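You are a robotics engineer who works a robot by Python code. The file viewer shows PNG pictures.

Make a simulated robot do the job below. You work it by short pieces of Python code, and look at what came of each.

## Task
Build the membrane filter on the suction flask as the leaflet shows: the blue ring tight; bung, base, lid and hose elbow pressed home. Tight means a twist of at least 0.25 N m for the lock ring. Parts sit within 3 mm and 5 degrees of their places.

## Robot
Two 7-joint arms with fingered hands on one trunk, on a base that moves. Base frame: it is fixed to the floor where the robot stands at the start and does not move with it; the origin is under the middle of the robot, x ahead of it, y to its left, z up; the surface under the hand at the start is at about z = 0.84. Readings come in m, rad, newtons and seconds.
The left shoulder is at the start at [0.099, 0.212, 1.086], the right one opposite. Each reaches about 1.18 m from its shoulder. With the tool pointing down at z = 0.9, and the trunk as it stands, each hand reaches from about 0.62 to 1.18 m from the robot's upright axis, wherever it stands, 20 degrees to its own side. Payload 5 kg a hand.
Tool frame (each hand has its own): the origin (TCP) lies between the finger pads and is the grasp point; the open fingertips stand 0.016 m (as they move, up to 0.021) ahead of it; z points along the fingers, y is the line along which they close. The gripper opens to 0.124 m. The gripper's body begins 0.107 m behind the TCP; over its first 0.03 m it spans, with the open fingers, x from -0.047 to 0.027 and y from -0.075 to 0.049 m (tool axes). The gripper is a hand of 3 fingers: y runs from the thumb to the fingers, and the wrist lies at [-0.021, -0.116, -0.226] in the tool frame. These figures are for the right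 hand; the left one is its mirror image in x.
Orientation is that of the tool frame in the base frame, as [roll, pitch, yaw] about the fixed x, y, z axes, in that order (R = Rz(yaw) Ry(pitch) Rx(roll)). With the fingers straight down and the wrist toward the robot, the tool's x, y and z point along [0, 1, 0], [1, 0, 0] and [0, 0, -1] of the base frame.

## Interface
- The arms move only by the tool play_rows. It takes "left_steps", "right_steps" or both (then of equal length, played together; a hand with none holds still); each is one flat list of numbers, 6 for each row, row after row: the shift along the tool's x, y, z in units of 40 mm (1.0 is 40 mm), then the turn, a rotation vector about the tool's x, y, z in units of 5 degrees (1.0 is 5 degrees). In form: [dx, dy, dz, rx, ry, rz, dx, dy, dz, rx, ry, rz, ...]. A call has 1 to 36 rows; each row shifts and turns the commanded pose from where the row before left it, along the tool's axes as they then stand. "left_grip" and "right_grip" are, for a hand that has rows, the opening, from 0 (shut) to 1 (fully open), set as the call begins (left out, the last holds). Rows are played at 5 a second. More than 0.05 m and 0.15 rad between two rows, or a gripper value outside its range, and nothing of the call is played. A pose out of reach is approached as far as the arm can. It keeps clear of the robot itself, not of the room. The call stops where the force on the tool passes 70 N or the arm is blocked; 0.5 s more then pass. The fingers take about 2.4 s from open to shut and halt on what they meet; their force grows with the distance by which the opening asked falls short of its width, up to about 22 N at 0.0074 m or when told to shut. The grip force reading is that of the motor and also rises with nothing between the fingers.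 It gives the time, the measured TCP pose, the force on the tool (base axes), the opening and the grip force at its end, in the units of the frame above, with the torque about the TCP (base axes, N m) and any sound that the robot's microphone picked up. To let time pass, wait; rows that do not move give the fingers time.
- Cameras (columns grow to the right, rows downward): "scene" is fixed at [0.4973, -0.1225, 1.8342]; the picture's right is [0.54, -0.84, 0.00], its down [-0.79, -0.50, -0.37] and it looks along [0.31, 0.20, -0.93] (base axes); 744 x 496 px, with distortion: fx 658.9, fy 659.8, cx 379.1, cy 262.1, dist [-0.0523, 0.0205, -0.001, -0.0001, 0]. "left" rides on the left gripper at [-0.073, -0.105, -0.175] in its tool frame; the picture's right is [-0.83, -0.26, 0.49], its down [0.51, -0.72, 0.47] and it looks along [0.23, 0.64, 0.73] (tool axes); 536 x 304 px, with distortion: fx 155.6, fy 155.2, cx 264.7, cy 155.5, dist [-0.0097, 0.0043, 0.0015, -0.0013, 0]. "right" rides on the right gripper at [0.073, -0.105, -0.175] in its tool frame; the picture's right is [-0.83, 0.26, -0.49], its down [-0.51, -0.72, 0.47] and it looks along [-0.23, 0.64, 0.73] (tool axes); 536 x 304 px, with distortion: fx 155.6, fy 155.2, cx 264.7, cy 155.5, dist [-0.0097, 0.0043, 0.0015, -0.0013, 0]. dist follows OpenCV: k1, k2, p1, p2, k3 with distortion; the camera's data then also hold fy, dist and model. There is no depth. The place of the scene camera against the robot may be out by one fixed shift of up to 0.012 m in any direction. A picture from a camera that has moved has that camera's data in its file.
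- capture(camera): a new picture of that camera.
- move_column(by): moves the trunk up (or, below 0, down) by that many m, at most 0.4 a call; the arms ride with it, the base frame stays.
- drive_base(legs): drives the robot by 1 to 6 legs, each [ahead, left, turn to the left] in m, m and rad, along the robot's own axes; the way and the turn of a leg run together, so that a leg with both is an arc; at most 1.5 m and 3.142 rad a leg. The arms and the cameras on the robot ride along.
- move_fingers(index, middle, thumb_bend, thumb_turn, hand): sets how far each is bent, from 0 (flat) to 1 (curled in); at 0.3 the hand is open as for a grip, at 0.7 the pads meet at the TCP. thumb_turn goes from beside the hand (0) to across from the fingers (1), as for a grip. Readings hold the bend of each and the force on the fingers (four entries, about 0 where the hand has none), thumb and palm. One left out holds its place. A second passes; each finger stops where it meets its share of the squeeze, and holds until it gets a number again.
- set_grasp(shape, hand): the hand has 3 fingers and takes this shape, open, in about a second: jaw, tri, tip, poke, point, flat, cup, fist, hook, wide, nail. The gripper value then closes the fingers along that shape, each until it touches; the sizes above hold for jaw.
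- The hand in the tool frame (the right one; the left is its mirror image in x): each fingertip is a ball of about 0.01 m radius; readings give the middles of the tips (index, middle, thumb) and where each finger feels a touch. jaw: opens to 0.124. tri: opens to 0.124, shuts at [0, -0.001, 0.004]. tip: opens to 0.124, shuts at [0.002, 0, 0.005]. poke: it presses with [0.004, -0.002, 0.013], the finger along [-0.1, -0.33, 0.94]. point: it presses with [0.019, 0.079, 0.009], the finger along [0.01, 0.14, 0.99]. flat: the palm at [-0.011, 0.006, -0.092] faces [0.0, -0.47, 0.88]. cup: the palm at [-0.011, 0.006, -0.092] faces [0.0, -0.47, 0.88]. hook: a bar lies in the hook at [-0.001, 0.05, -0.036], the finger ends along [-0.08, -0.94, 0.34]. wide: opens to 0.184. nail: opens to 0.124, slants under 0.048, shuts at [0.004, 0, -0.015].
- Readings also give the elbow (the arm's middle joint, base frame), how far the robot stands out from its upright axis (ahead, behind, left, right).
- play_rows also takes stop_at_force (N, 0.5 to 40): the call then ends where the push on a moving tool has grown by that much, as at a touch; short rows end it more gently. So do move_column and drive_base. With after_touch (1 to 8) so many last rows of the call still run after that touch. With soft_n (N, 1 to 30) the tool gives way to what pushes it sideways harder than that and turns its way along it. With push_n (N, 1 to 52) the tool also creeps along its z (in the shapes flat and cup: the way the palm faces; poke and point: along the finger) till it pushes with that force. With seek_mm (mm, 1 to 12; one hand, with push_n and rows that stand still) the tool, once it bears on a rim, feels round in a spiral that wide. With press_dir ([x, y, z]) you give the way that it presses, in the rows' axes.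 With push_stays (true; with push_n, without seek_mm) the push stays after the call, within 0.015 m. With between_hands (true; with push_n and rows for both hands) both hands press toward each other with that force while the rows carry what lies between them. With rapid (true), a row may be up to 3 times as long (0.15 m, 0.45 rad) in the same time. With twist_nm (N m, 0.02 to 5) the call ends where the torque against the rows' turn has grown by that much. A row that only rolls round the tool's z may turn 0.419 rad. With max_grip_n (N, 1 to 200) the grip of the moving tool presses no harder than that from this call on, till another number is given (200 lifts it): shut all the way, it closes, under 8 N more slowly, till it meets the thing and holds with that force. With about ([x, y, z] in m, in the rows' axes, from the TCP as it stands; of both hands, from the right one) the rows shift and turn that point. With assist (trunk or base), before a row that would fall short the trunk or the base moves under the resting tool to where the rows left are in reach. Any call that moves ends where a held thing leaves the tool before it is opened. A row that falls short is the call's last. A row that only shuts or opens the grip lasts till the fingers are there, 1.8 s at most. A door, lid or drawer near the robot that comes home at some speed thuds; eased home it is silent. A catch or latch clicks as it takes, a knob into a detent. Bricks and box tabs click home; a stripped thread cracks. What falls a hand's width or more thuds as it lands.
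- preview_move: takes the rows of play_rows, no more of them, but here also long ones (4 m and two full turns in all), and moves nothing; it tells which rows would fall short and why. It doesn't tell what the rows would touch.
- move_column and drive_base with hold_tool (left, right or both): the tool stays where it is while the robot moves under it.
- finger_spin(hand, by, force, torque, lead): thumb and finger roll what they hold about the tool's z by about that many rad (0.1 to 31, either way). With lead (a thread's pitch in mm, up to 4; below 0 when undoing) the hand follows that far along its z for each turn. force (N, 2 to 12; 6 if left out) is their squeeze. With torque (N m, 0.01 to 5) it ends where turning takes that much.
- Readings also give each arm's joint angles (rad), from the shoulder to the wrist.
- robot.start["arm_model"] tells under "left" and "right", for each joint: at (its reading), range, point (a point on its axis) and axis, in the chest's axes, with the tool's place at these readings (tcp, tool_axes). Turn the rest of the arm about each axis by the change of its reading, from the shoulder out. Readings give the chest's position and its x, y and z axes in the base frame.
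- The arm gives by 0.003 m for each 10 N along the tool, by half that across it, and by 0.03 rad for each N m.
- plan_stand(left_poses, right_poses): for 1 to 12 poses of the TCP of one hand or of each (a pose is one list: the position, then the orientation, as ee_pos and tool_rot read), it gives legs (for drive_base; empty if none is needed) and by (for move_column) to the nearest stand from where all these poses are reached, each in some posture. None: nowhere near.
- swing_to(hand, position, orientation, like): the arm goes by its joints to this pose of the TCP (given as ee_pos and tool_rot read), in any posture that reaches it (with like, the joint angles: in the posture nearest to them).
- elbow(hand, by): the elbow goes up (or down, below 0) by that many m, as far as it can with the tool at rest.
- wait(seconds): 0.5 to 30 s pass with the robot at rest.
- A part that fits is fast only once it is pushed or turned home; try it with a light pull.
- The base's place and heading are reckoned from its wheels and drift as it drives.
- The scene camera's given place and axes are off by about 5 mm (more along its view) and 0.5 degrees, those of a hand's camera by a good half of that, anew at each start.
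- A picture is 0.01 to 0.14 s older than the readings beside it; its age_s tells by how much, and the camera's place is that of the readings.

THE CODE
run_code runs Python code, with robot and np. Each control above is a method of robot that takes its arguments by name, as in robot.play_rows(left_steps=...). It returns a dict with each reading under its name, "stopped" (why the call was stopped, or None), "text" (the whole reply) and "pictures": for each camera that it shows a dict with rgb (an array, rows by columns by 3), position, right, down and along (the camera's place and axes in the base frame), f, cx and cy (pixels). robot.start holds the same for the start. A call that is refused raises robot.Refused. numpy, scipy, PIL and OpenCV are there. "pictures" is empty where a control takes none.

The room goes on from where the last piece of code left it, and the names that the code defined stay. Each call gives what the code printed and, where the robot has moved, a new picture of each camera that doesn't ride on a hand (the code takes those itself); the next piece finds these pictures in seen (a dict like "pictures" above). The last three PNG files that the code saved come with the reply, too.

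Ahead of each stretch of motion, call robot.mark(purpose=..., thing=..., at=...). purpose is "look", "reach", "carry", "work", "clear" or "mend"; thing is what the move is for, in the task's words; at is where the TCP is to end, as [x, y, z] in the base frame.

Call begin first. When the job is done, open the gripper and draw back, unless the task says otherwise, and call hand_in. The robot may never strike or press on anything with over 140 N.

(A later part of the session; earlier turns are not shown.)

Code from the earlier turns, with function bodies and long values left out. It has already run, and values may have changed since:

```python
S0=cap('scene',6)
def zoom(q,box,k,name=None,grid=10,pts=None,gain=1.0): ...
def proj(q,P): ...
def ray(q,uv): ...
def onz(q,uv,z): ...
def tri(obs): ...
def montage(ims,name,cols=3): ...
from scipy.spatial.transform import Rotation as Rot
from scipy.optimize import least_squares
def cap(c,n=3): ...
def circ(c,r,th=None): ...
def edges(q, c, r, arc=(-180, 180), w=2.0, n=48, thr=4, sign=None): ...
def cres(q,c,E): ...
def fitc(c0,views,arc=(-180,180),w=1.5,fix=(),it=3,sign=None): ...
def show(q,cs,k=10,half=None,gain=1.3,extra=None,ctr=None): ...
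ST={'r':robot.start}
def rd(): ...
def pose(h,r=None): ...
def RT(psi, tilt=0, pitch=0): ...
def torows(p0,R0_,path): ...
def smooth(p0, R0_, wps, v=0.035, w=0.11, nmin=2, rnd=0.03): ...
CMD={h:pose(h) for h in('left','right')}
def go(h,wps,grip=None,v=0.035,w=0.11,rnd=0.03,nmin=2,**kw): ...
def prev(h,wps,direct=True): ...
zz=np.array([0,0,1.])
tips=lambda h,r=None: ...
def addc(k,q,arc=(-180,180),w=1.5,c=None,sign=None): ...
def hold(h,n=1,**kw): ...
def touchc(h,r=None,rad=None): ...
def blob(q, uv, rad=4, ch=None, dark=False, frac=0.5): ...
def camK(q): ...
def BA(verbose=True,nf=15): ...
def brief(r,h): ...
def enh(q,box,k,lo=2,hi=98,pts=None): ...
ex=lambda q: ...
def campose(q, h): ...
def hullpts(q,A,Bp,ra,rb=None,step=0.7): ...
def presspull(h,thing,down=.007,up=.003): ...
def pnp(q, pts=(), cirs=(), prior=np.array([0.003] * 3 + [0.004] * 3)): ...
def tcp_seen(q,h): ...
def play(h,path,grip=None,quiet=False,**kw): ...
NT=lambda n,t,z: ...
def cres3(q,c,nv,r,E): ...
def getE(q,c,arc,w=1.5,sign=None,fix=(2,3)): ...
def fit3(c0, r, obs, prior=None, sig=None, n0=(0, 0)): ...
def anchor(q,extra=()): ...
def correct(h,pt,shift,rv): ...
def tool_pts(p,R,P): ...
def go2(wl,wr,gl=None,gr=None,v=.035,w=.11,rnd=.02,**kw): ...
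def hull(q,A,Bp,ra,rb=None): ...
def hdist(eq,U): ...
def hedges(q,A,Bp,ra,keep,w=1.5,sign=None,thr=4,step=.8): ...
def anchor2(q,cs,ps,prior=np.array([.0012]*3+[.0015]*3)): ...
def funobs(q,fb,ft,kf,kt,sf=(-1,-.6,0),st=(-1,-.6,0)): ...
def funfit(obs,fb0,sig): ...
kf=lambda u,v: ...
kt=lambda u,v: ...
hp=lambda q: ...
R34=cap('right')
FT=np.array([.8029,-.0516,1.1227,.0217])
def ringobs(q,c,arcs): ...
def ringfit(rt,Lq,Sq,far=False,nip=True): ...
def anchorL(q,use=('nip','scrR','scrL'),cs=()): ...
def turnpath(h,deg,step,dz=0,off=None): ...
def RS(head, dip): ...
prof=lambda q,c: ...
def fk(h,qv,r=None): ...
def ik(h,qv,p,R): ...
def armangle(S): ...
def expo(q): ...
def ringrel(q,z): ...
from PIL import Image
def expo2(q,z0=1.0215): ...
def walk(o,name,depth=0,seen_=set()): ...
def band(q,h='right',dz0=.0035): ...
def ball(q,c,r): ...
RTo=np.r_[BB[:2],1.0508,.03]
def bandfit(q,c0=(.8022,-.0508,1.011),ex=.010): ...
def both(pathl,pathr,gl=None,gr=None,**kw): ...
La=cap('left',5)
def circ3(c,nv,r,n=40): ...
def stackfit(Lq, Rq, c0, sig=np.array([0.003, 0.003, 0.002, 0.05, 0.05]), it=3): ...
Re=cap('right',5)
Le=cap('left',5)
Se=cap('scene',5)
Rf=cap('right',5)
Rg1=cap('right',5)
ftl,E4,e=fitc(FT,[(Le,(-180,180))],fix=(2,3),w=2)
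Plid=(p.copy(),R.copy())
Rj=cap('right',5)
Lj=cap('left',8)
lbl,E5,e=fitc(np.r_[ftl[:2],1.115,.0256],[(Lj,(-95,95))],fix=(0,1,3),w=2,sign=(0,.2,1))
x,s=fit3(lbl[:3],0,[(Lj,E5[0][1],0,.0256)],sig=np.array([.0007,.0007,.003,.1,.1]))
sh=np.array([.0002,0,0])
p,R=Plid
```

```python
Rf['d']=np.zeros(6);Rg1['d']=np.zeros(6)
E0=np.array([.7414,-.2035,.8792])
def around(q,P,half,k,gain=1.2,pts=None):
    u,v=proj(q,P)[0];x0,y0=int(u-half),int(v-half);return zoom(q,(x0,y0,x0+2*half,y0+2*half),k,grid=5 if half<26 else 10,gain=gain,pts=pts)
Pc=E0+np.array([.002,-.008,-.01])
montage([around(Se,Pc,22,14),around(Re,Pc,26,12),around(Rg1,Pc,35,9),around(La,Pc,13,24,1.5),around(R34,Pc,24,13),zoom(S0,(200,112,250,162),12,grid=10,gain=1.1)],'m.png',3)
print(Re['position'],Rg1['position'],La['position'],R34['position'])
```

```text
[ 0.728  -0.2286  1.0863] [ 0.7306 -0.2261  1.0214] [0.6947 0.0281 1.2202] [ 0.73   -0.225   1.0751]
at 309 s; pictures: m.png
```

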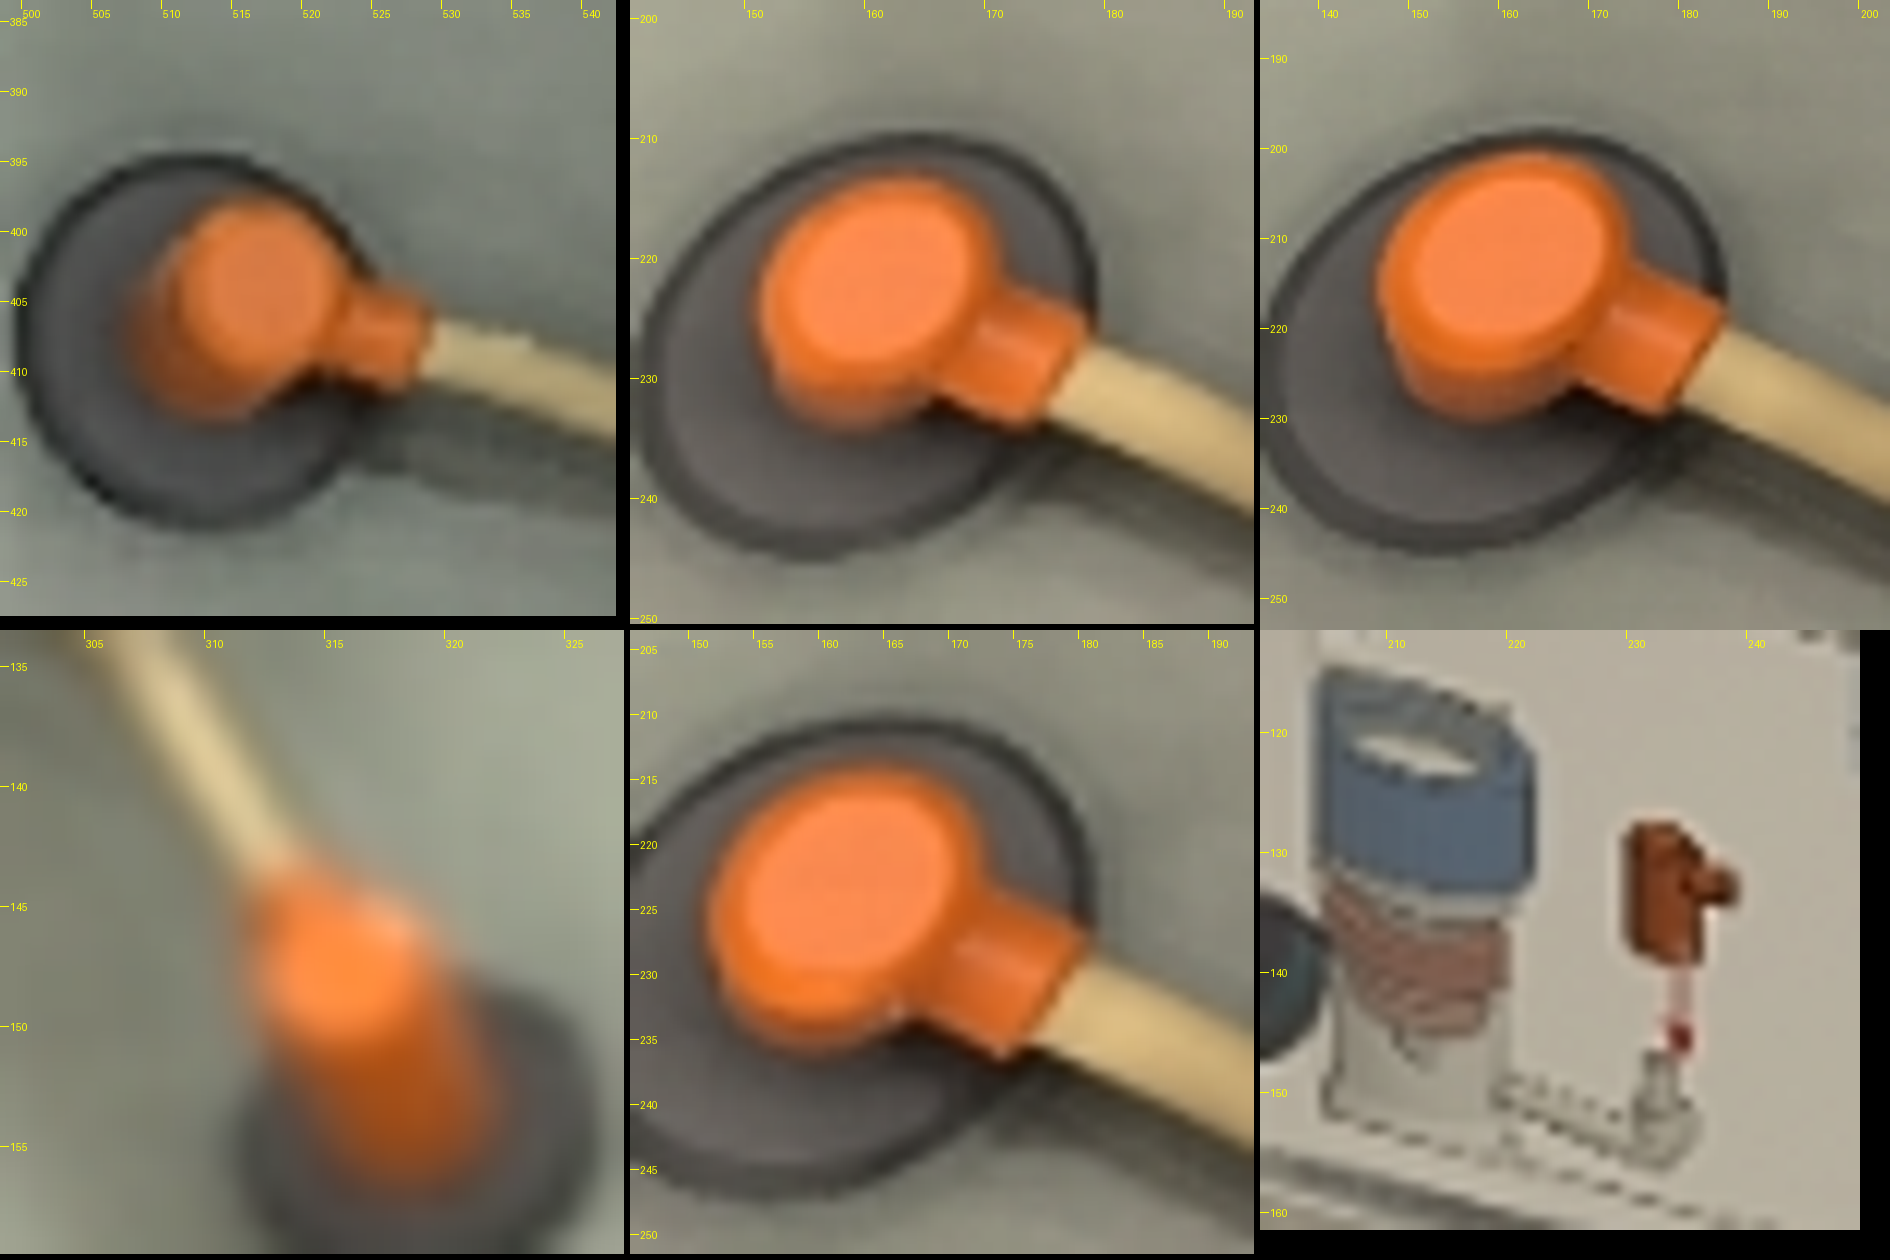

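```python
import cv2
from scipy.spatial import ConvexHull
from scipy.ndimage import map_coordinates,gaussian_filter
def orange_contour(q,P,half,k=6):
    u,v=proj(q,P)[0];x0,y0=max(0,int(u-half)),max(0,int(v-half))
    a=q['rgb'][y0:y0+2*half,x0:x0+2*half].astype(np.float32)
    a=cv2.resize(a,None,fx=k,fy=k,interpolation=cv2.INTER_CUBIC)
    o=(a[...,0]-a[...,1])/(a.sum(2)+40)
    m=(o>.15).astype(np.uint8);cs,_=cv2.findContours(m,cv2.RETR_EXTERNAL,cv2.CHAIN_APPROX_NONE)
    c=max(cs,key=cv2.contourArea)[::k,0].astype(float)
    return (c+.5)/k-.5+[x0,y0]
def elbow_pts(top,Rm,g):
    # Rm: x along the spout, z up; g=(r body, height, r spout, length, depth of spout)
    rb,H,rs,L,ds=g;th=np.linspace(0,2*np.pi,36,endpoint=False);cs,sn=np.cos(th),np.sin(th);o=np.ones_like(th)
    B=np.r_[np.c_[(rb-.0018)*cs,(rb-.0018)*sn,0*o],np.c_[rb*cs,rb*sn,-.002*o],np.c_[rb*cs,rb*sn,-H*o]]
    S=np.r_[np.c_[0*o,rs*cs,rs*sn-ds],np.c_[L*o,rs*cs,rs*sn-ds]]
    return [top+X@Rm.T for X in (B,S)]
def sd_hull(uv,pts):
    e=ConvexHull(uv).equations;return (pts@e[:,:2].T+e[:,2]).max(1)
def elbow_res(q,C,top,Rm,g,sh=(0,0)):
    return np.minimum(*[sd_hull(proj(q,X)+sh,C) for X in elbow_pts(top,Rm,g)])
def elbow_show(q,top,Rm,g,half=26,k=12,sh=(0,0),gain=1.2,C=None):
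    ps=[]
    for X in elbow_pts(top,Rm,g):
        uv=proj(q,X)+sh;h=uv[ConvexHull(uv).vertices];ps.append(h)
    return around(q,top+Rm@[.005,0,-.01],half,k,gain,pts=ps)
Rz=lambda a:Rot.from_euler('z',a,degrees=True).as_matrix()
views=[(Se,22),(Re,26),(Rg1,35),(La,13),(Le,12)]
for q,h in views:q['d']=np.zeros(6)
Cs=[orange_contour(q,Pc,h) for q,h in views]
def f(x):
    top=x[:3];Rm=Rz(x[3]*1000);g=x[4:9];out=[]
    for i,((q,h),C) in enumerate(zip(views,Cs)):
        sh=x[9+2*i:11+2*i]*1000;out+=[elbow_res(q,C,top,Rm,g,sh)/.35/np.sqrt(len(C)/30),sh/(.15 if i==0 else 1.)]
    return np.concatenate(out)
x0=np.r_[E0,-.074,.0098,.03,.005,.019,.008,np.zeros(2*len(views))]
s=least_squares(f,x0,loss='soft_l1',x_scale=.001,diff_step=None);x=s.x
print(x[:3],x[3]*1000,x[4:9],(x[9:]*1000).round(1),np.sqrt(np.diag(np.linalg.inv(s.jac.T@s.jac)))[:9].round(4))
ET=x[:3].copy();EA=x[3]*1000;EG=x[4:9].copy()
montage([elbow_show(q,ET,Rz(EA),EG,h,600//(2*h),x[9+2*i:11+2*i]*1000) for i,(q,h) in enumerate(views)],'m.png',3)
```

```text
[ 0.741  -0.2039  0.8846] -74.08659492640496 [0.0085 0.0292 0.0055 0.0175 0.0129] [-0.  -0.   0.6  1.1  1.5  0.3 -0.1  1.4 -0.2  0.5] [0.0004 0.0003 0.0015 0.0007 0.0001 0.001  0.0001 0.0002 0.001 ]
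at 309 s; pictures: m.png
```

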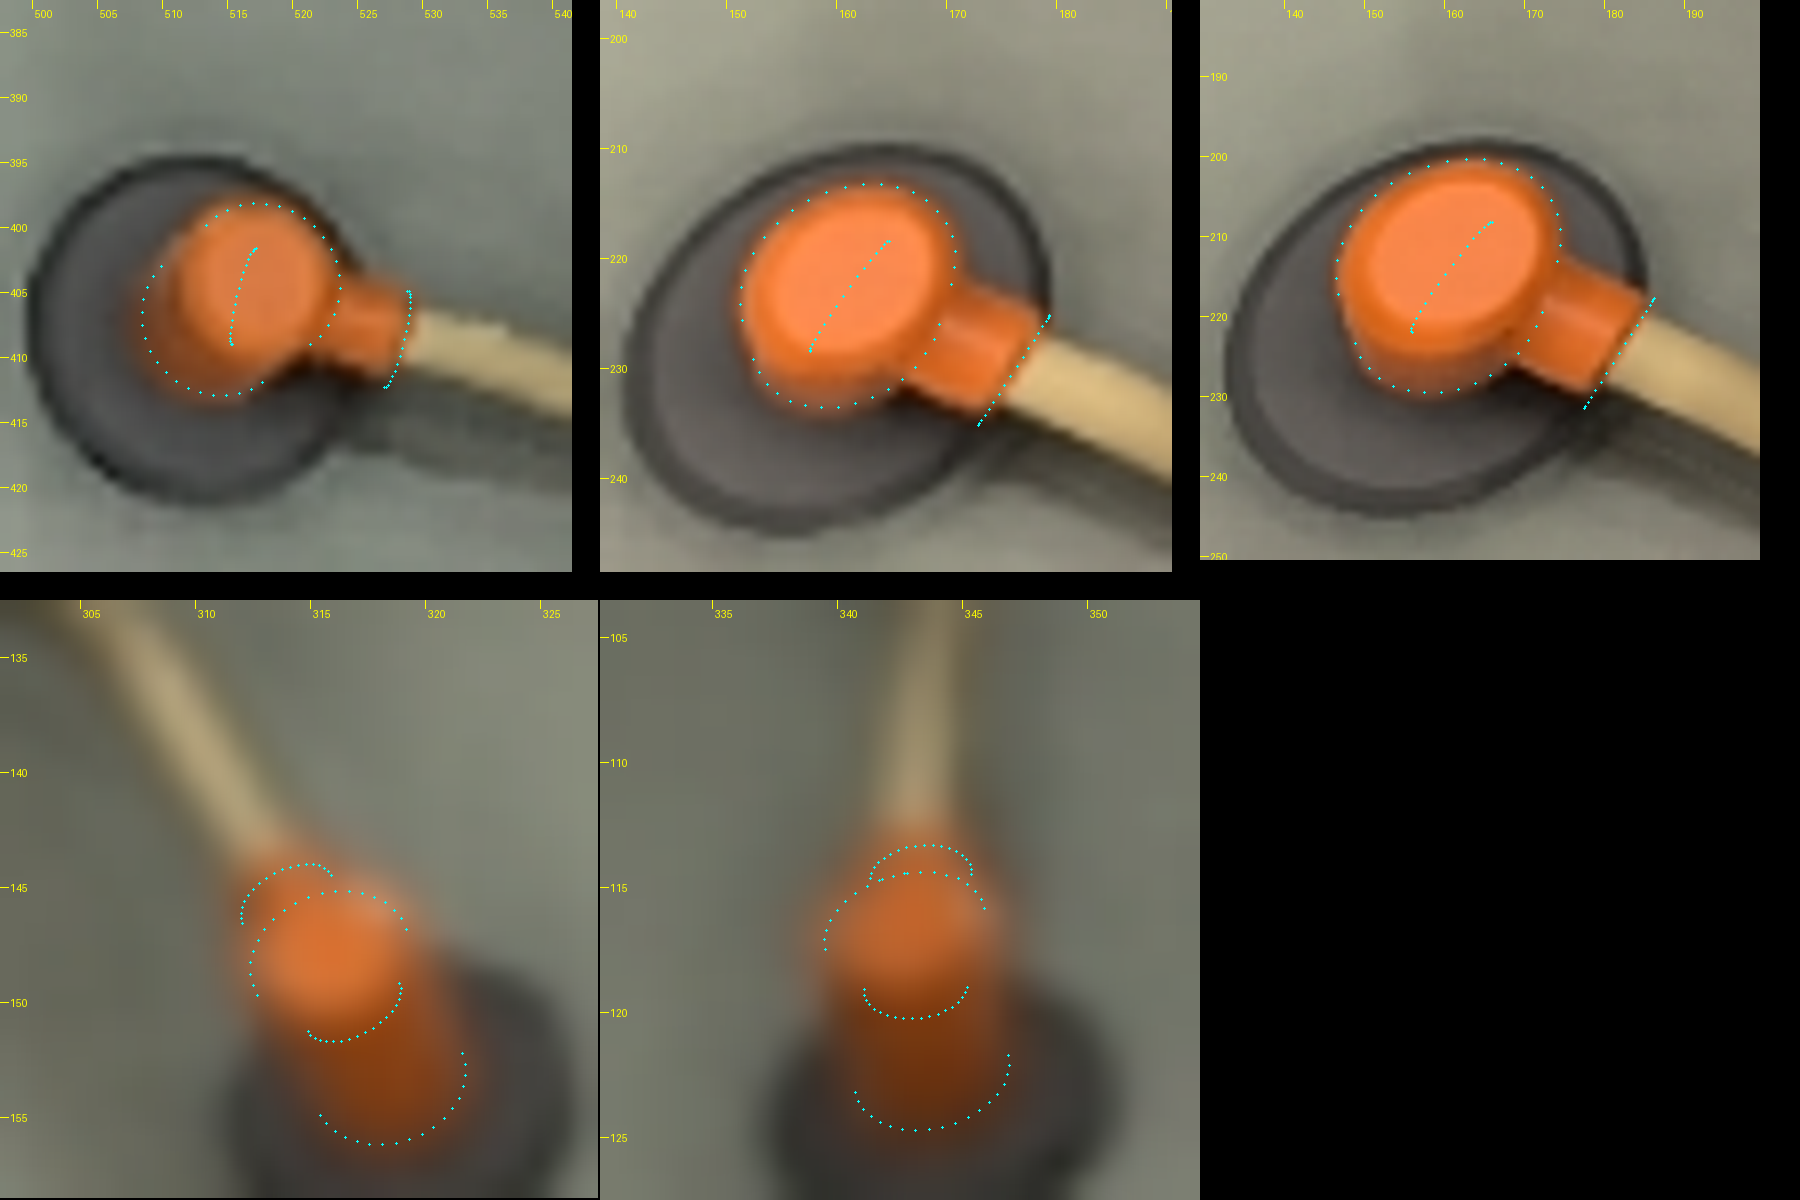

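```python
def f(x):
    top=x[:3];Rm=Rz(x[3]*1000);g=x[4:9];out=[[(x[2]-.8795)/.0007],[(x[-1]*1000-.6)/.3]]
    for i,((q,h),C) in enumerate(zip(views,Cs)):
        sh=x[9+2*i:11+2*i]*1000;out+=[(elbow_res(q,C,top,Rm,g,sh)-x[-1]*1000)/.3/np.sqrt(len(C)/30),sh/(.15 if i==0 else 1.)]
    return np.concatenate(out)
s=least_squares(f,np.r_[x0,.0005],loss='soft_l1',x_scale=.001);x=s.x
print(x[:3],x[3]*1000,x[4:9],(x[9:]*1000).round(1),np.sqrt(np.diag(np.linalg.inv(s.jac.T@s.jac)))[:9].round(4))
ET=x[:3].copy();EA=x[3]*1000;EG=x[4:9].copy();ED=x[-1]*1000
montage([elbow_show(q,ET,Rz(EA),EG,h,600//(2*h),x[9+2*i:11+2*i]*1000) for i,(q,h) in enumerate(views[:4])],'m.png',2)
```

```text
[ 0.742  -0.2041  0.8802] -74.23810571365544 [0.0091 0.0302 0.006  0.0183 0.0129] [ 0.1 -0.1 -0.3  1.   0.2 -0.  -0.1  0.4 -0.1 -0.4 -0.3] [0.0003 0.0003 0.0009 0.0006 0.0001 0.0009 0.0001 0.0002 0.0009]
at 309 s; pictures: m.png
```

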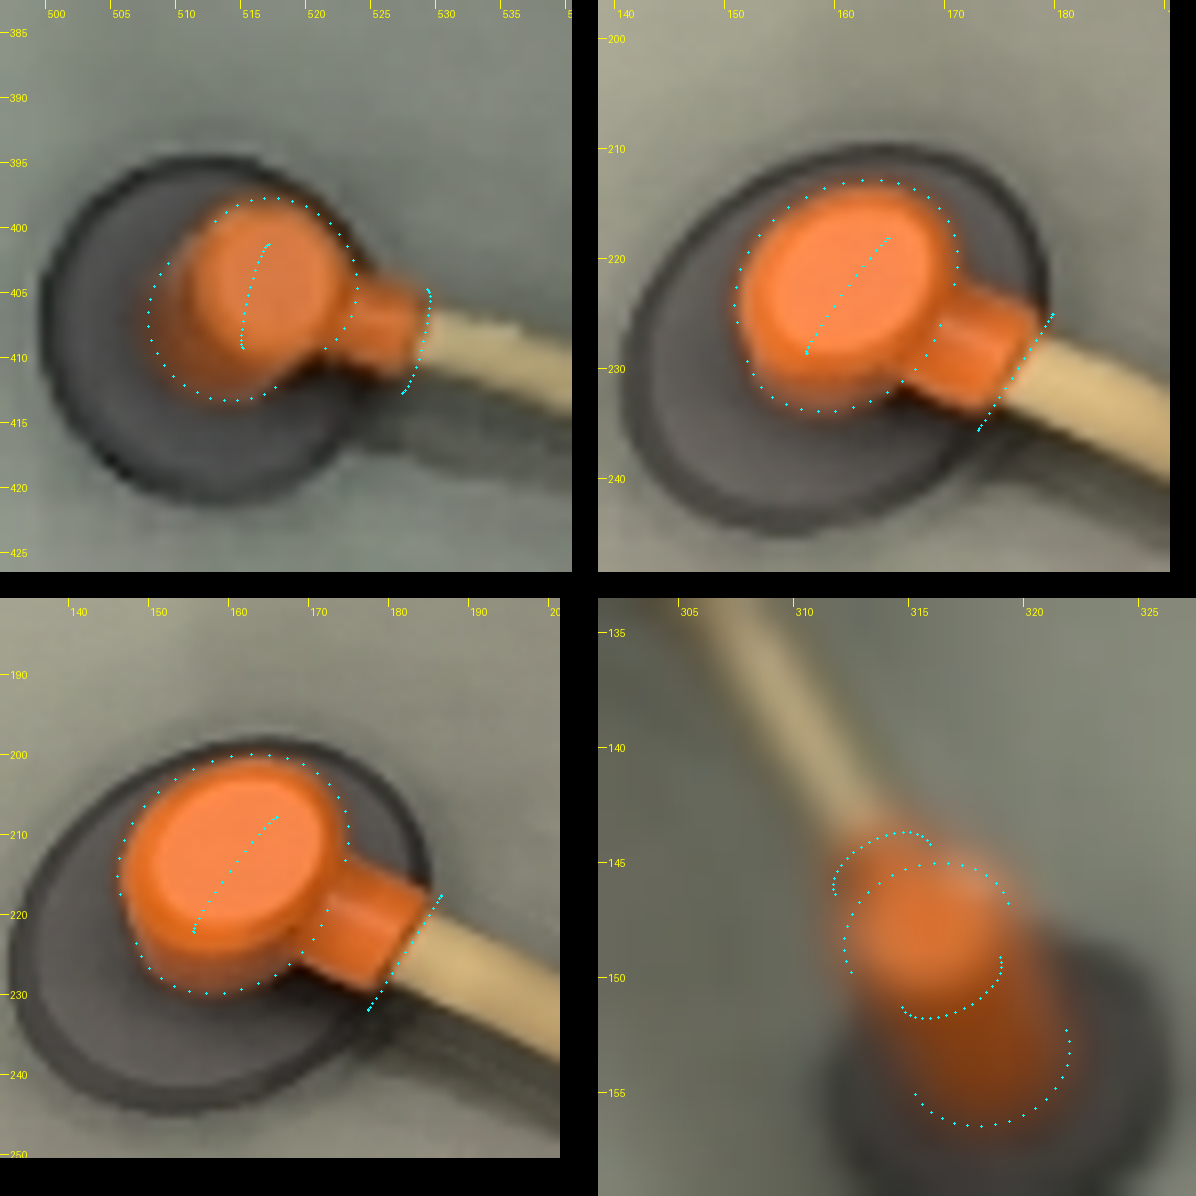

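```python
p,R=Plid
robot.mark(purpose='clear',thing='lid',at=(p+.035*zz).tolist())
r=play('right',[(p+.0012*zz,R)]*3,grip=.032/.124)
if r['right_gripper_width']<.024: r=hold('right',1)
Rel=RT(105.8)
eo=np.array([.0012,-.001,.005])      # pinch point of the tip shape
pg=ET-.011*zz-Rel@eo;print(pg)
w=[(p+.04*zz,R),(np.array([.772,-.165,1.15]),R),(pg+.10*zz,Rel),(pg+.05*zz,Rel)]
prev('right',w)
if not r.get('right_touch') and r['right_gripper_width']>.024:
    robot.mark(purpose='reach',thing='hose elbow',at=pg.tolist())
    r=go('right',w,v=.035,rnd=.02)
    r=robot.set_grasp(shape='tip',hand='right');ST['r']=r;brief(r,'right')
    Rk=cap('right',5);Lk=cap('left',5);Sk=cap('scene',6)
    Image.fromarray(Rk['rgb']).resize((1608,912),Image.BICUBIC).save('r.png')
    montage([zoom(Sk,(400,220,540,360),7,grid=10,gain=1.2),zoom(Lk,(230,60,370,200),7,grid=10,gain=1.5)],'m.png',2)
```

```text
right t 310.5 | p [ 0.8046 -0.0556  1.1236] rpy [179.6  -0.1 107.4] F [0.43, 0.48, -0.16] T [0.01, 0.0, -0.01] w 0.031 gf 0.0
   tips [[0.0028, 0.0254, -0.0145], [-0.0132, -0.0042, -0.066], [0.0028, -0.0283, -0.0149]] ff [0.0, 0.0, 0.1, 0.1, 0.1, 0.0] touch None
   NOTE ["right joints allow a turn about the tool's z of: [2.618, -0.524]"]
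[ 0.7433 -0.205   0.8742]
every row is in reach
right fingertips at the last pose, as now bent (base frame): [[0.766, -0.195, 0.938], [0.742, -0.219, 0.988], [0.715, -0.21, 0.937]]
right t 313.8 | p [ 0.7433 -0.2047  0.9212] rpy [179.6   0.1 105.4] F [0.3, 0.5, -0.9] T [-0.03, -0.06, 0.05] w 0.0328 gf 0.1
   tips [[0.0034, 0.027, -0.0138], [-0.013, -0.0039, -0.058], [0.0016, -0.0272, -0.0157]] ff [0.1, 0.1, 0.1, 0.1, 0.1, 0.1] touch None
   NOTE ["right joints allow a turn about the tool's z of: [5.585, -0.349]"]
right t 314.7 | p [ 0.7434 -0.2047  0.9214] rpy [179.6   0.1 105.4] F [-0.2, 0.0, -0.1] T [0.0, 0.03, 0.0] w 0.1094 gf 0.0
   tips [[0.0006, 0.0693, 0.0028], [-0.013, -0.0039, -0.058], [0.0003, -0.0707, 0.0034]] ff [0.0, 0.0, 0.1, 0.0, 0.0, 0.0] touch None
at 315 s; pictures: scene, r.png, m.png
```

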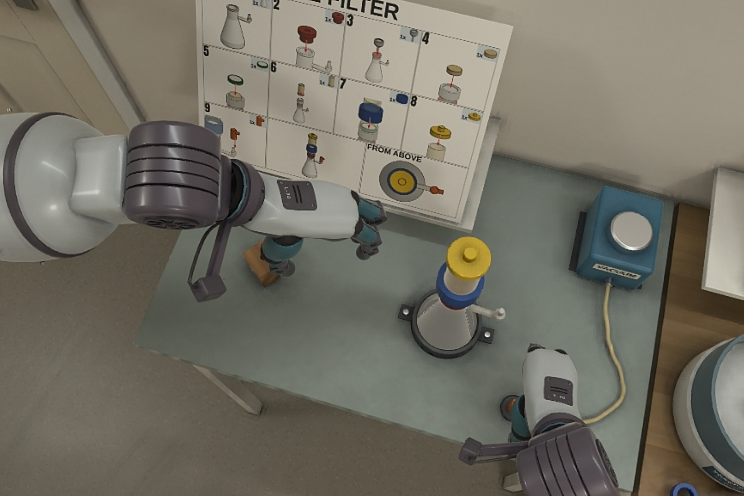

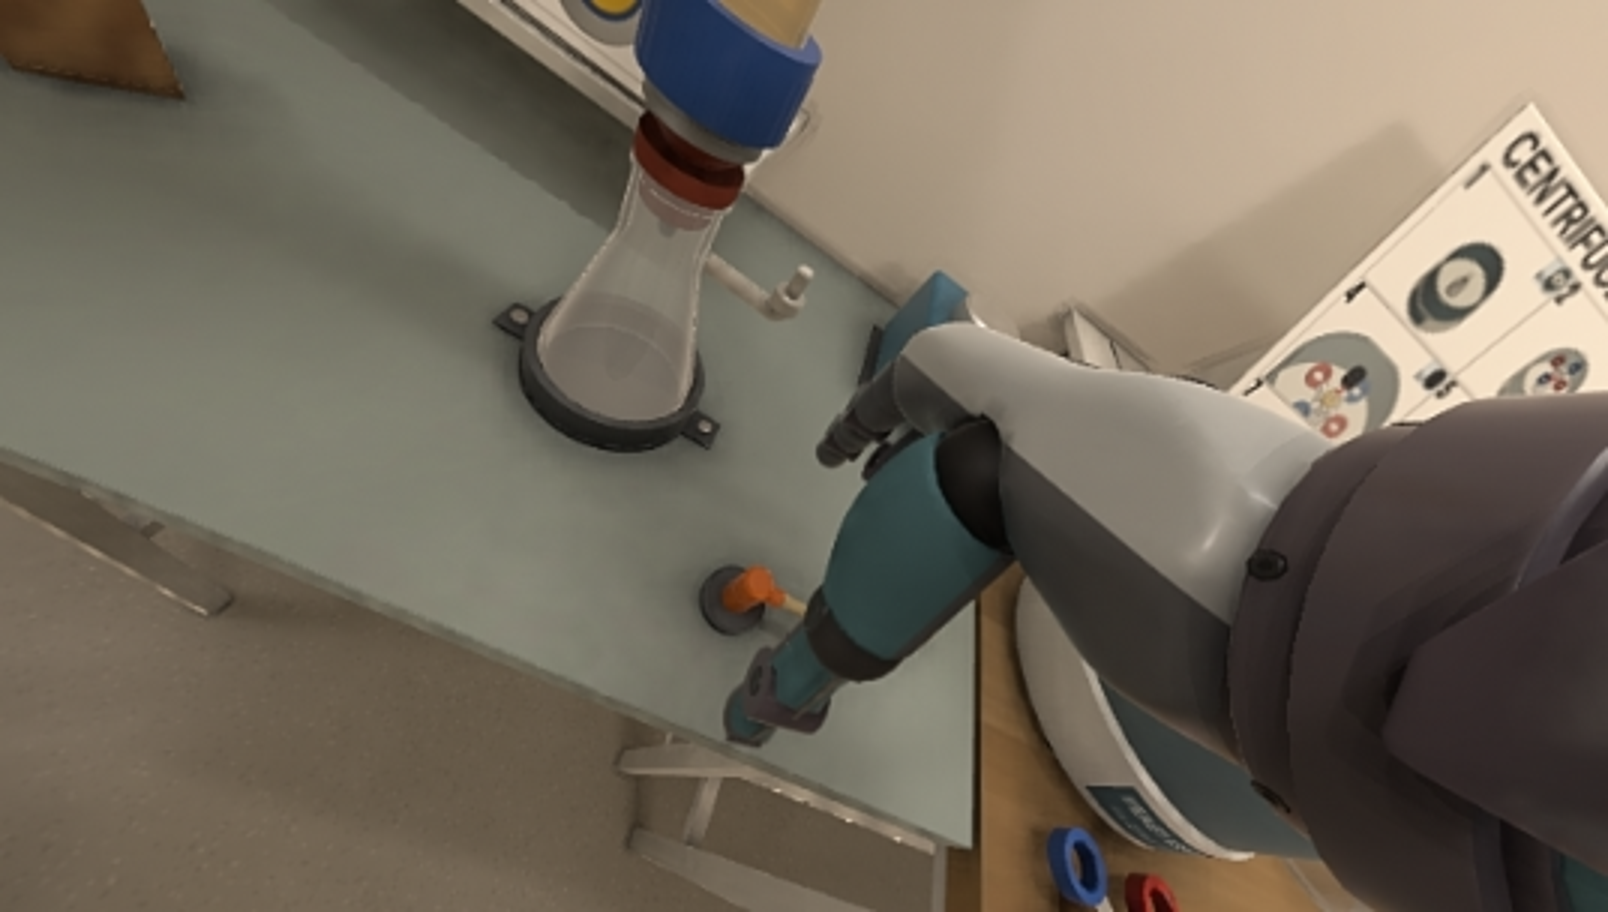

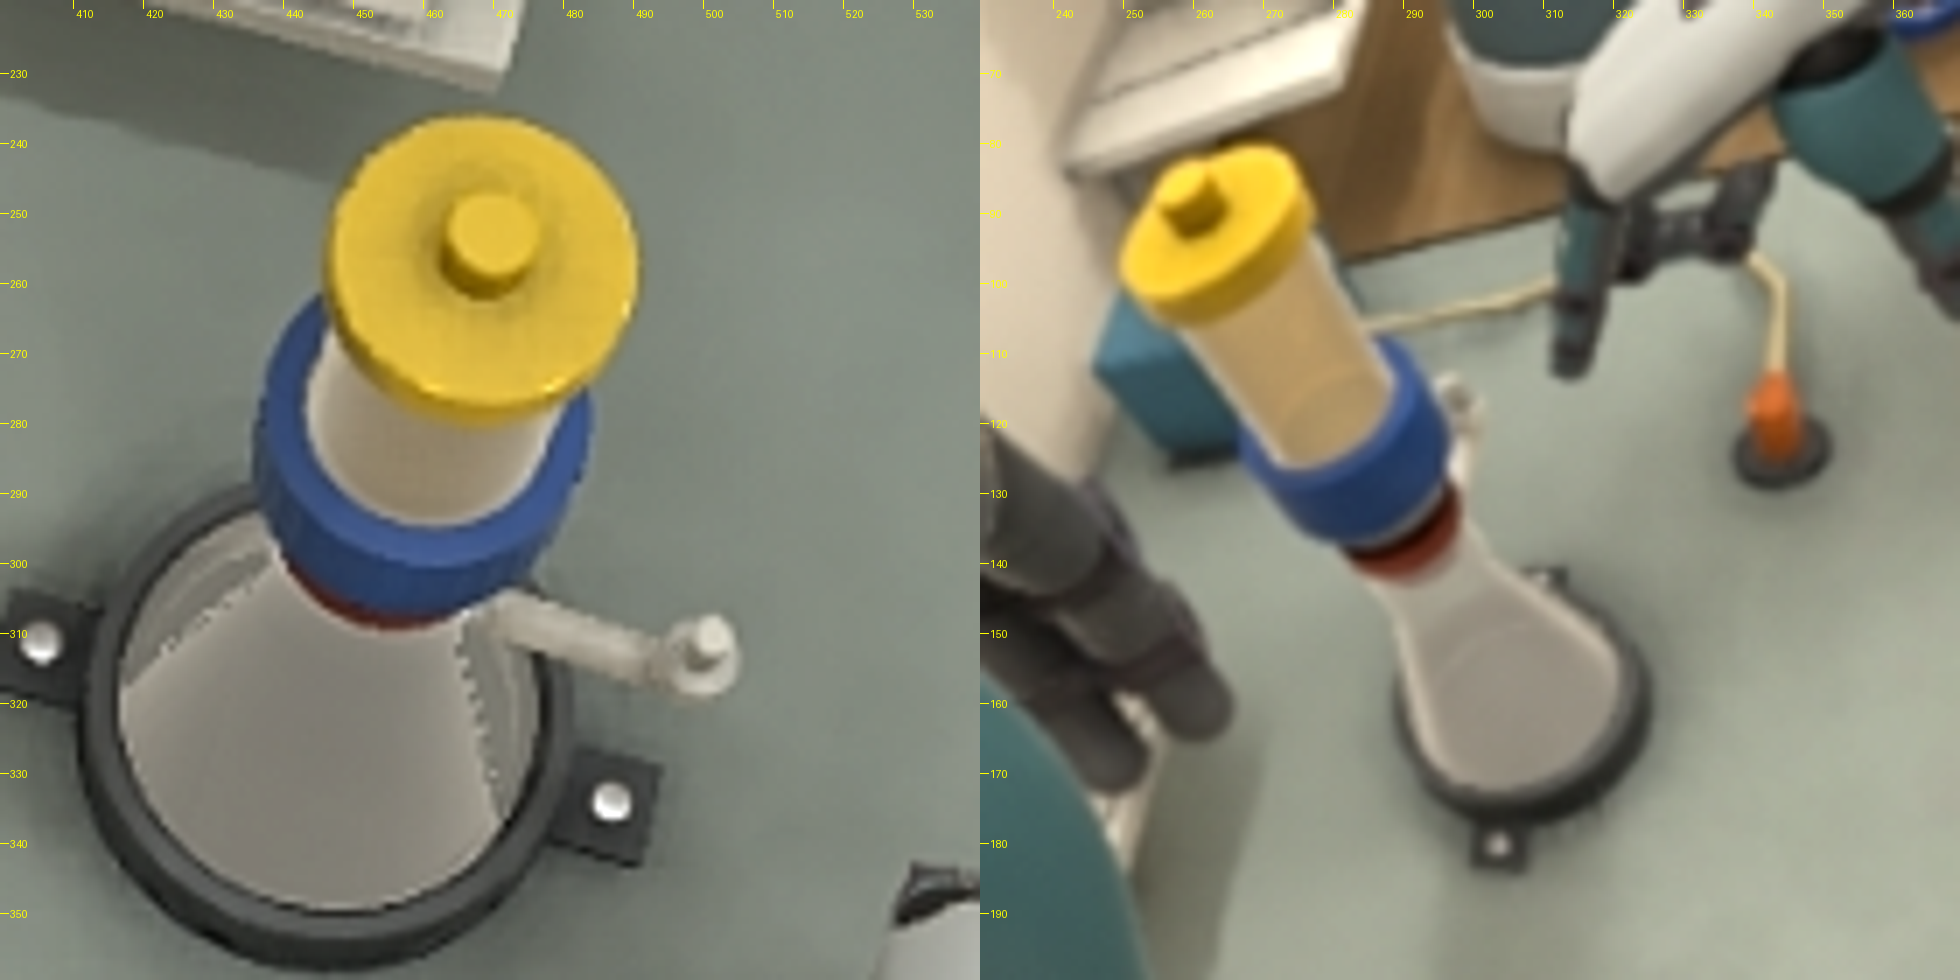

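```python
for q in (Rk,Lk,Sk):q['d']=np.zeros(6)
C=orange_contour(Rk,Pc,20)
s=least_squares(lambda x:elbow_res(Rk,C,np.r_[x,ET[2]],Rz(EA),EG)-ED,ET[:2],loss='soft_l1',f_scale=.3,x_scale=.001)
pe,Re_=campose(Rk,'right');et=np.r_[s.x,ET[2]];print(et,pe,pose('right')[0],CMD['right'][0],'rel',Re_.T@(et-pe))
ims=[elbow_show(Rk,et,Rz(EA),EG,20,15),zoom(Rk,(245,78,285,118),15,grid=5,gain=1.2),zoom(Sk,(485,298,515,328),20,grid=5,gain=1.1)]
montage(ims,'m.png',3)
print(fitc(RTo,[(Sk,(-120,120))],fix=(2,3),w=2)[::2],fitc(np.r_[FT[:2],1.127,.0256],[(Sk,(70,290))],fix=(2,3),w=2)[::2])
```

```text
[ 0.742  -0.2044  0.8802] [ 0.743  -0.2054  0.9219] [ 0.7434 -0.2047  0.9214] [ 0.7433 -0.205   0.9242] rel [ 0.0013 -0.001   0.0417]
(array([ 0.8017, -0.0516,  1.0508,  0.03  ]), [0.34]) (array([ 0.8012, -0.0526,  1.127 ,  0.0256]), [0.18])
at 315 s; pictures: m.png
```

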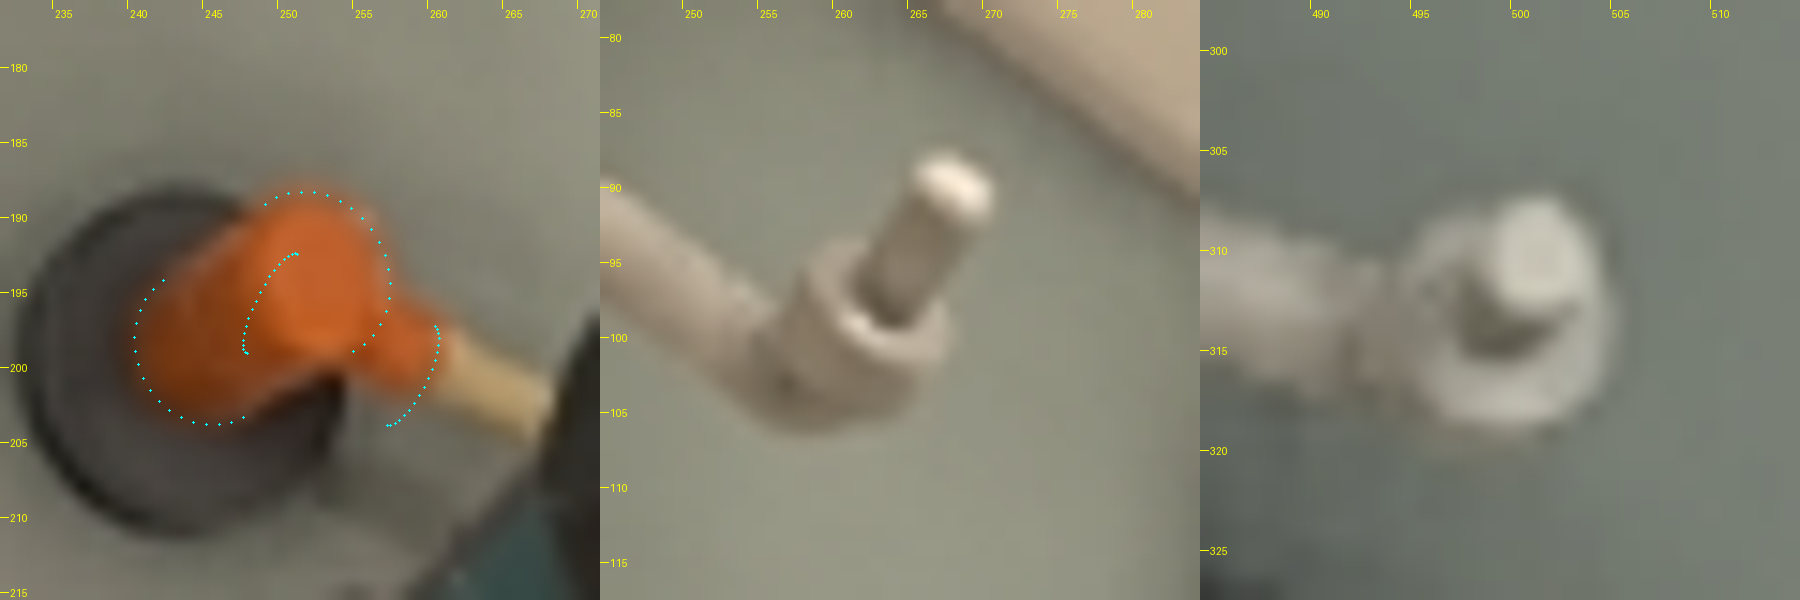

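```python
NP,e=tri([(Rk,(268.0,89.8)),(Sk,(501.6,310.1))]);print(NP,e,np.degrees(np.arctan2(NP[1]+.0514,NP[0]-.8017)))
p0=np.array([.7433,-.205,.9220]);R=CMD['right'][1];CMD['right']=(p0,R)
p1=p0-.0475*zz
n=9;u=np.arange(1,n+1)/n;s=u*u*(3-2*u)
r=play('right',[(p0+(p1-p0)*k,R) for k in s],grip=.034/.124)
Rm=cap('right',5);Rm['d']=np.zeros(6)
pe,Re_=campose(Rm,'right');print(pe,Re_.T@(ET-pe))
im=around(Rm,ET-.012*zz,28,14,1.4,pts=[proj(Rm,X) for X in elbow_pts(ET,Rz(EA),EG)]+[ball(Rm,pe+Re_@t,.0085) for t in rd()['right_fingertips']]);im.save('m.png')
```

```text
[ 0.8147 -0.1161  0.9885] [array([0.2, 0.1]), array([-0.2, -0. ])] -78.60658197496502
right t 317.1 | p [ 0.7447 -0.2051  0.8748] rpy [179.6   0.1 105.4] F [0.3, 0.2, 0.1] T [0.01, -0.01, -0.03] w 0.0331 gf 0.0
   tips [[0.0015, 0.0235, 0.0046], [-0.0129, -0.0044, -0.0583], [0.0002, -0.0273, 0.0032]] ff [0.0, 0.1, 0.0, 0.0, 0.0, 0.0] touch None
   NOTE ["right joints allow a turn about the tool's z of: [5.585, -0.349]"]
[ 0.7439 -0.2062  0.8734] [ 0.0025 -0.0013 -0.0068]
at 317 s; pictures: scene, m.png
```

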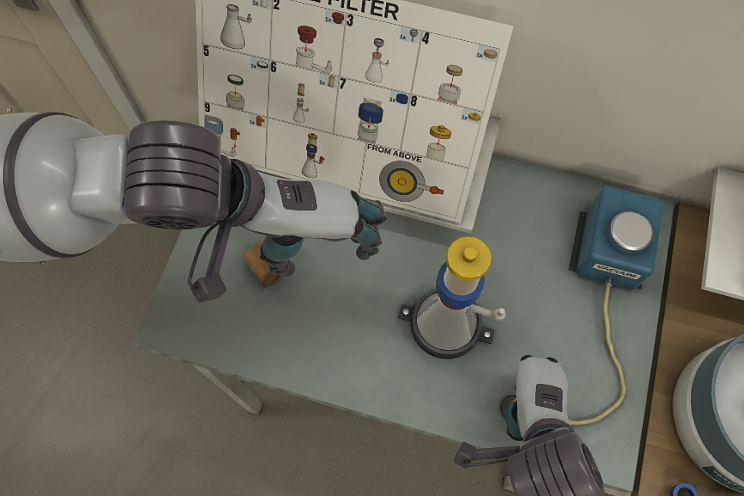

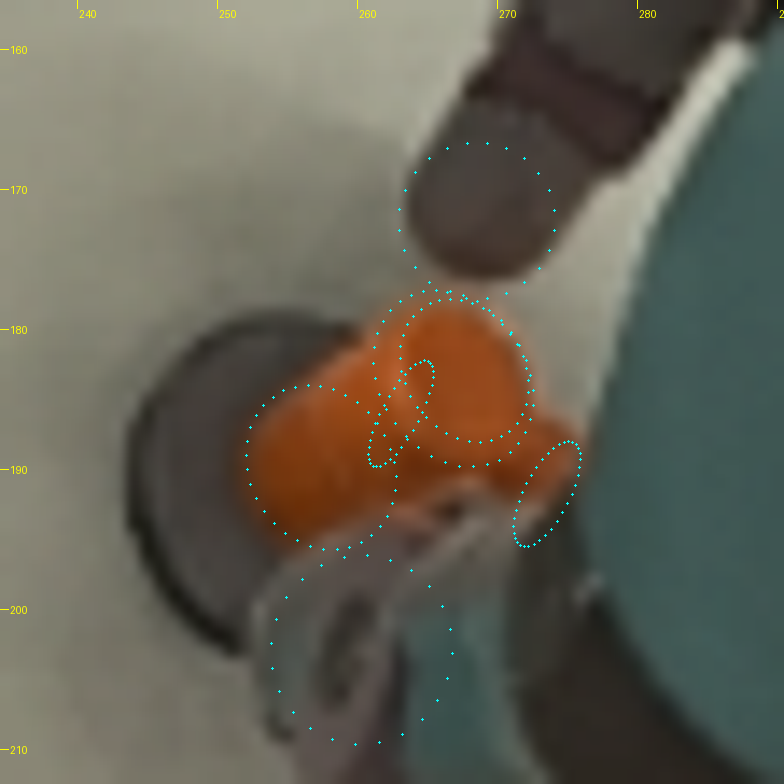

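```python
p,R=CMD['right'];p1=p+R@[.0009,0,0]
r=play('right',[(p1,R)]*5,grip=0,max_grip_n=20)
Rn=cap('right',5);Rn['d']=np.zeros(6)
pe,Re_=campose(Rn,'right');print(pe,Re_.T@(ET-pe))
im=around(Rn,ET-.012*zz,28,14,1.4,pts=[proj(Rn,X) for X in elbow_pts(ET,Rz(EA),EG)]);im.save('m.png')
```

```text
right t 319.4 | p [ 0.744  -0.2052  0.8742] rpy [179.6   0.1 105.4] F [0.05, -0.24, -0.05] T [-0.01, -0.01, -0.05] w 0.0128 gf 20.2
   tips [[0.0027, 0.0133, 0.0052], [-0.0136, -0.0041, -0.0697], [-0.0003, -0.0186, 0.0034]] ff [17.4, 0.0, 0.1, 0.0, 17.6, 0.0] touch [[0.0008, 0.0074, 0.0047], None, [0.0015, -0.0104, 0.0028]]
   NOTE ["right joints allow a turn about the tool's z of: [5.585, -0.349]"]
[ 0.7434 -0.2051  0.874 ] [ 0.0013 -0.001  -0.0062]
at 319 s; pictures: scene, m.png
```

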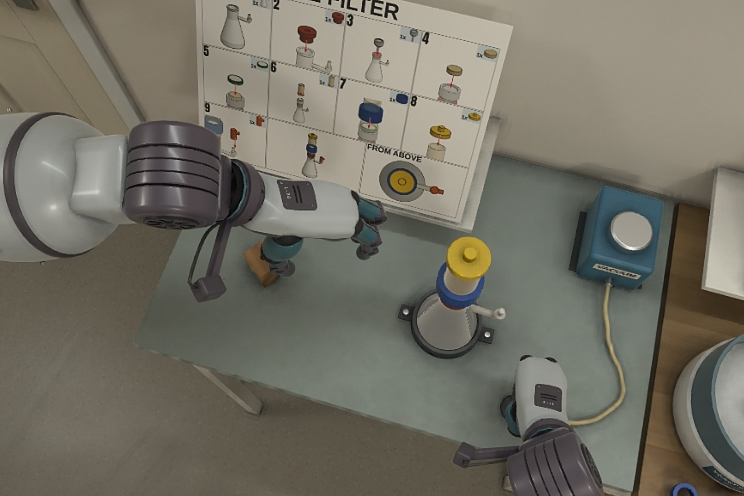

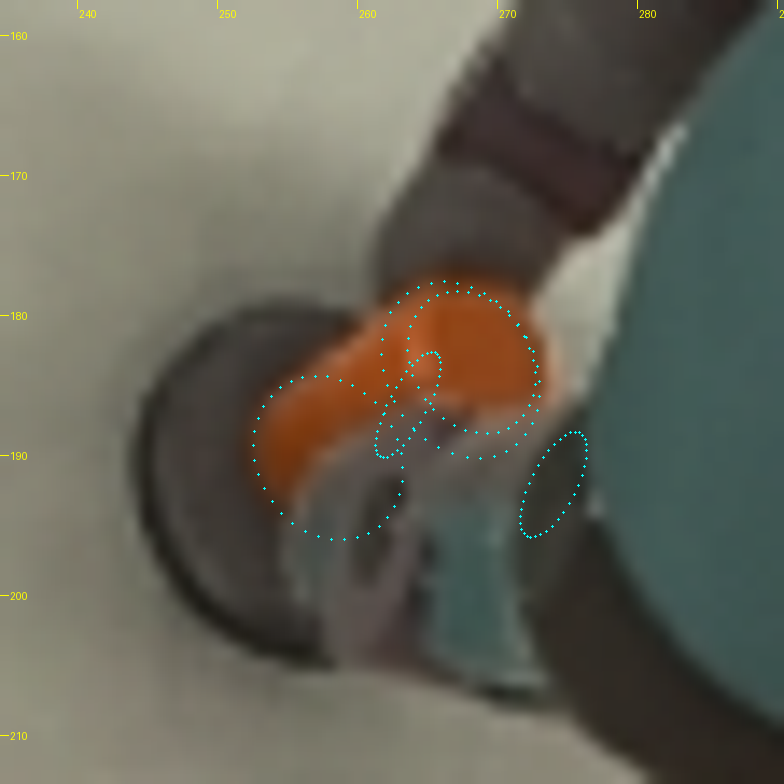

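```python
p,R=CMD['right']
eo=np.array([.0012,-.0012,-.0062])     # elbow's top in the tool frame
Rn_=RT(101.5)
nipc=np.array([.8150,-.1160,.987])
ph=nipc+(.007+.030)*zz-Rn_@eo;print(ph)
robot.mark(purpose='carry',thing='hose elbow',at=(ph-.022*zz).tolist())
r=play('right',[(p+z*zz,R) for z in (.002,.006,.012,.019,.027,.034)],stop_at_force=8)
Ro=cap('right',5);Lo=cap('left',5)
montage([zoom(Rn,(240,165,290,215),14,grid=5,gain=1.4),zoom(Ro,(240,165,290,215),14,grid=5,gain=1.4)],'m.png',2)
```

```text
[ 0.8164 -0.1169  1.0178]
right t 321.3 | p [ 0.7448 -0.2033  0.908 ] rpy [179.6   0.  105.4] F [0.0, -0.1, -0.6] T [0.06, 0.03, 0.0] w 0.0128 gf 20.4
   tips [[0.0027, 0.0133, 0.0052], [-0.0133, -0.0035, -0.0717], [-0.0003, -0.0186, 0.0034]] ff [17.5, 0.0, 0.1, 0.1, 17.6, 0.1] touch [[0.0007, 0.0082, 0.0051], None, [0.001, -0.0101, 0.0027]]
   NOTE ["right joints allow a turn about the tool's z of: [5.585, -0.349]"]
at 321 s; pictures: scene, m.png
```

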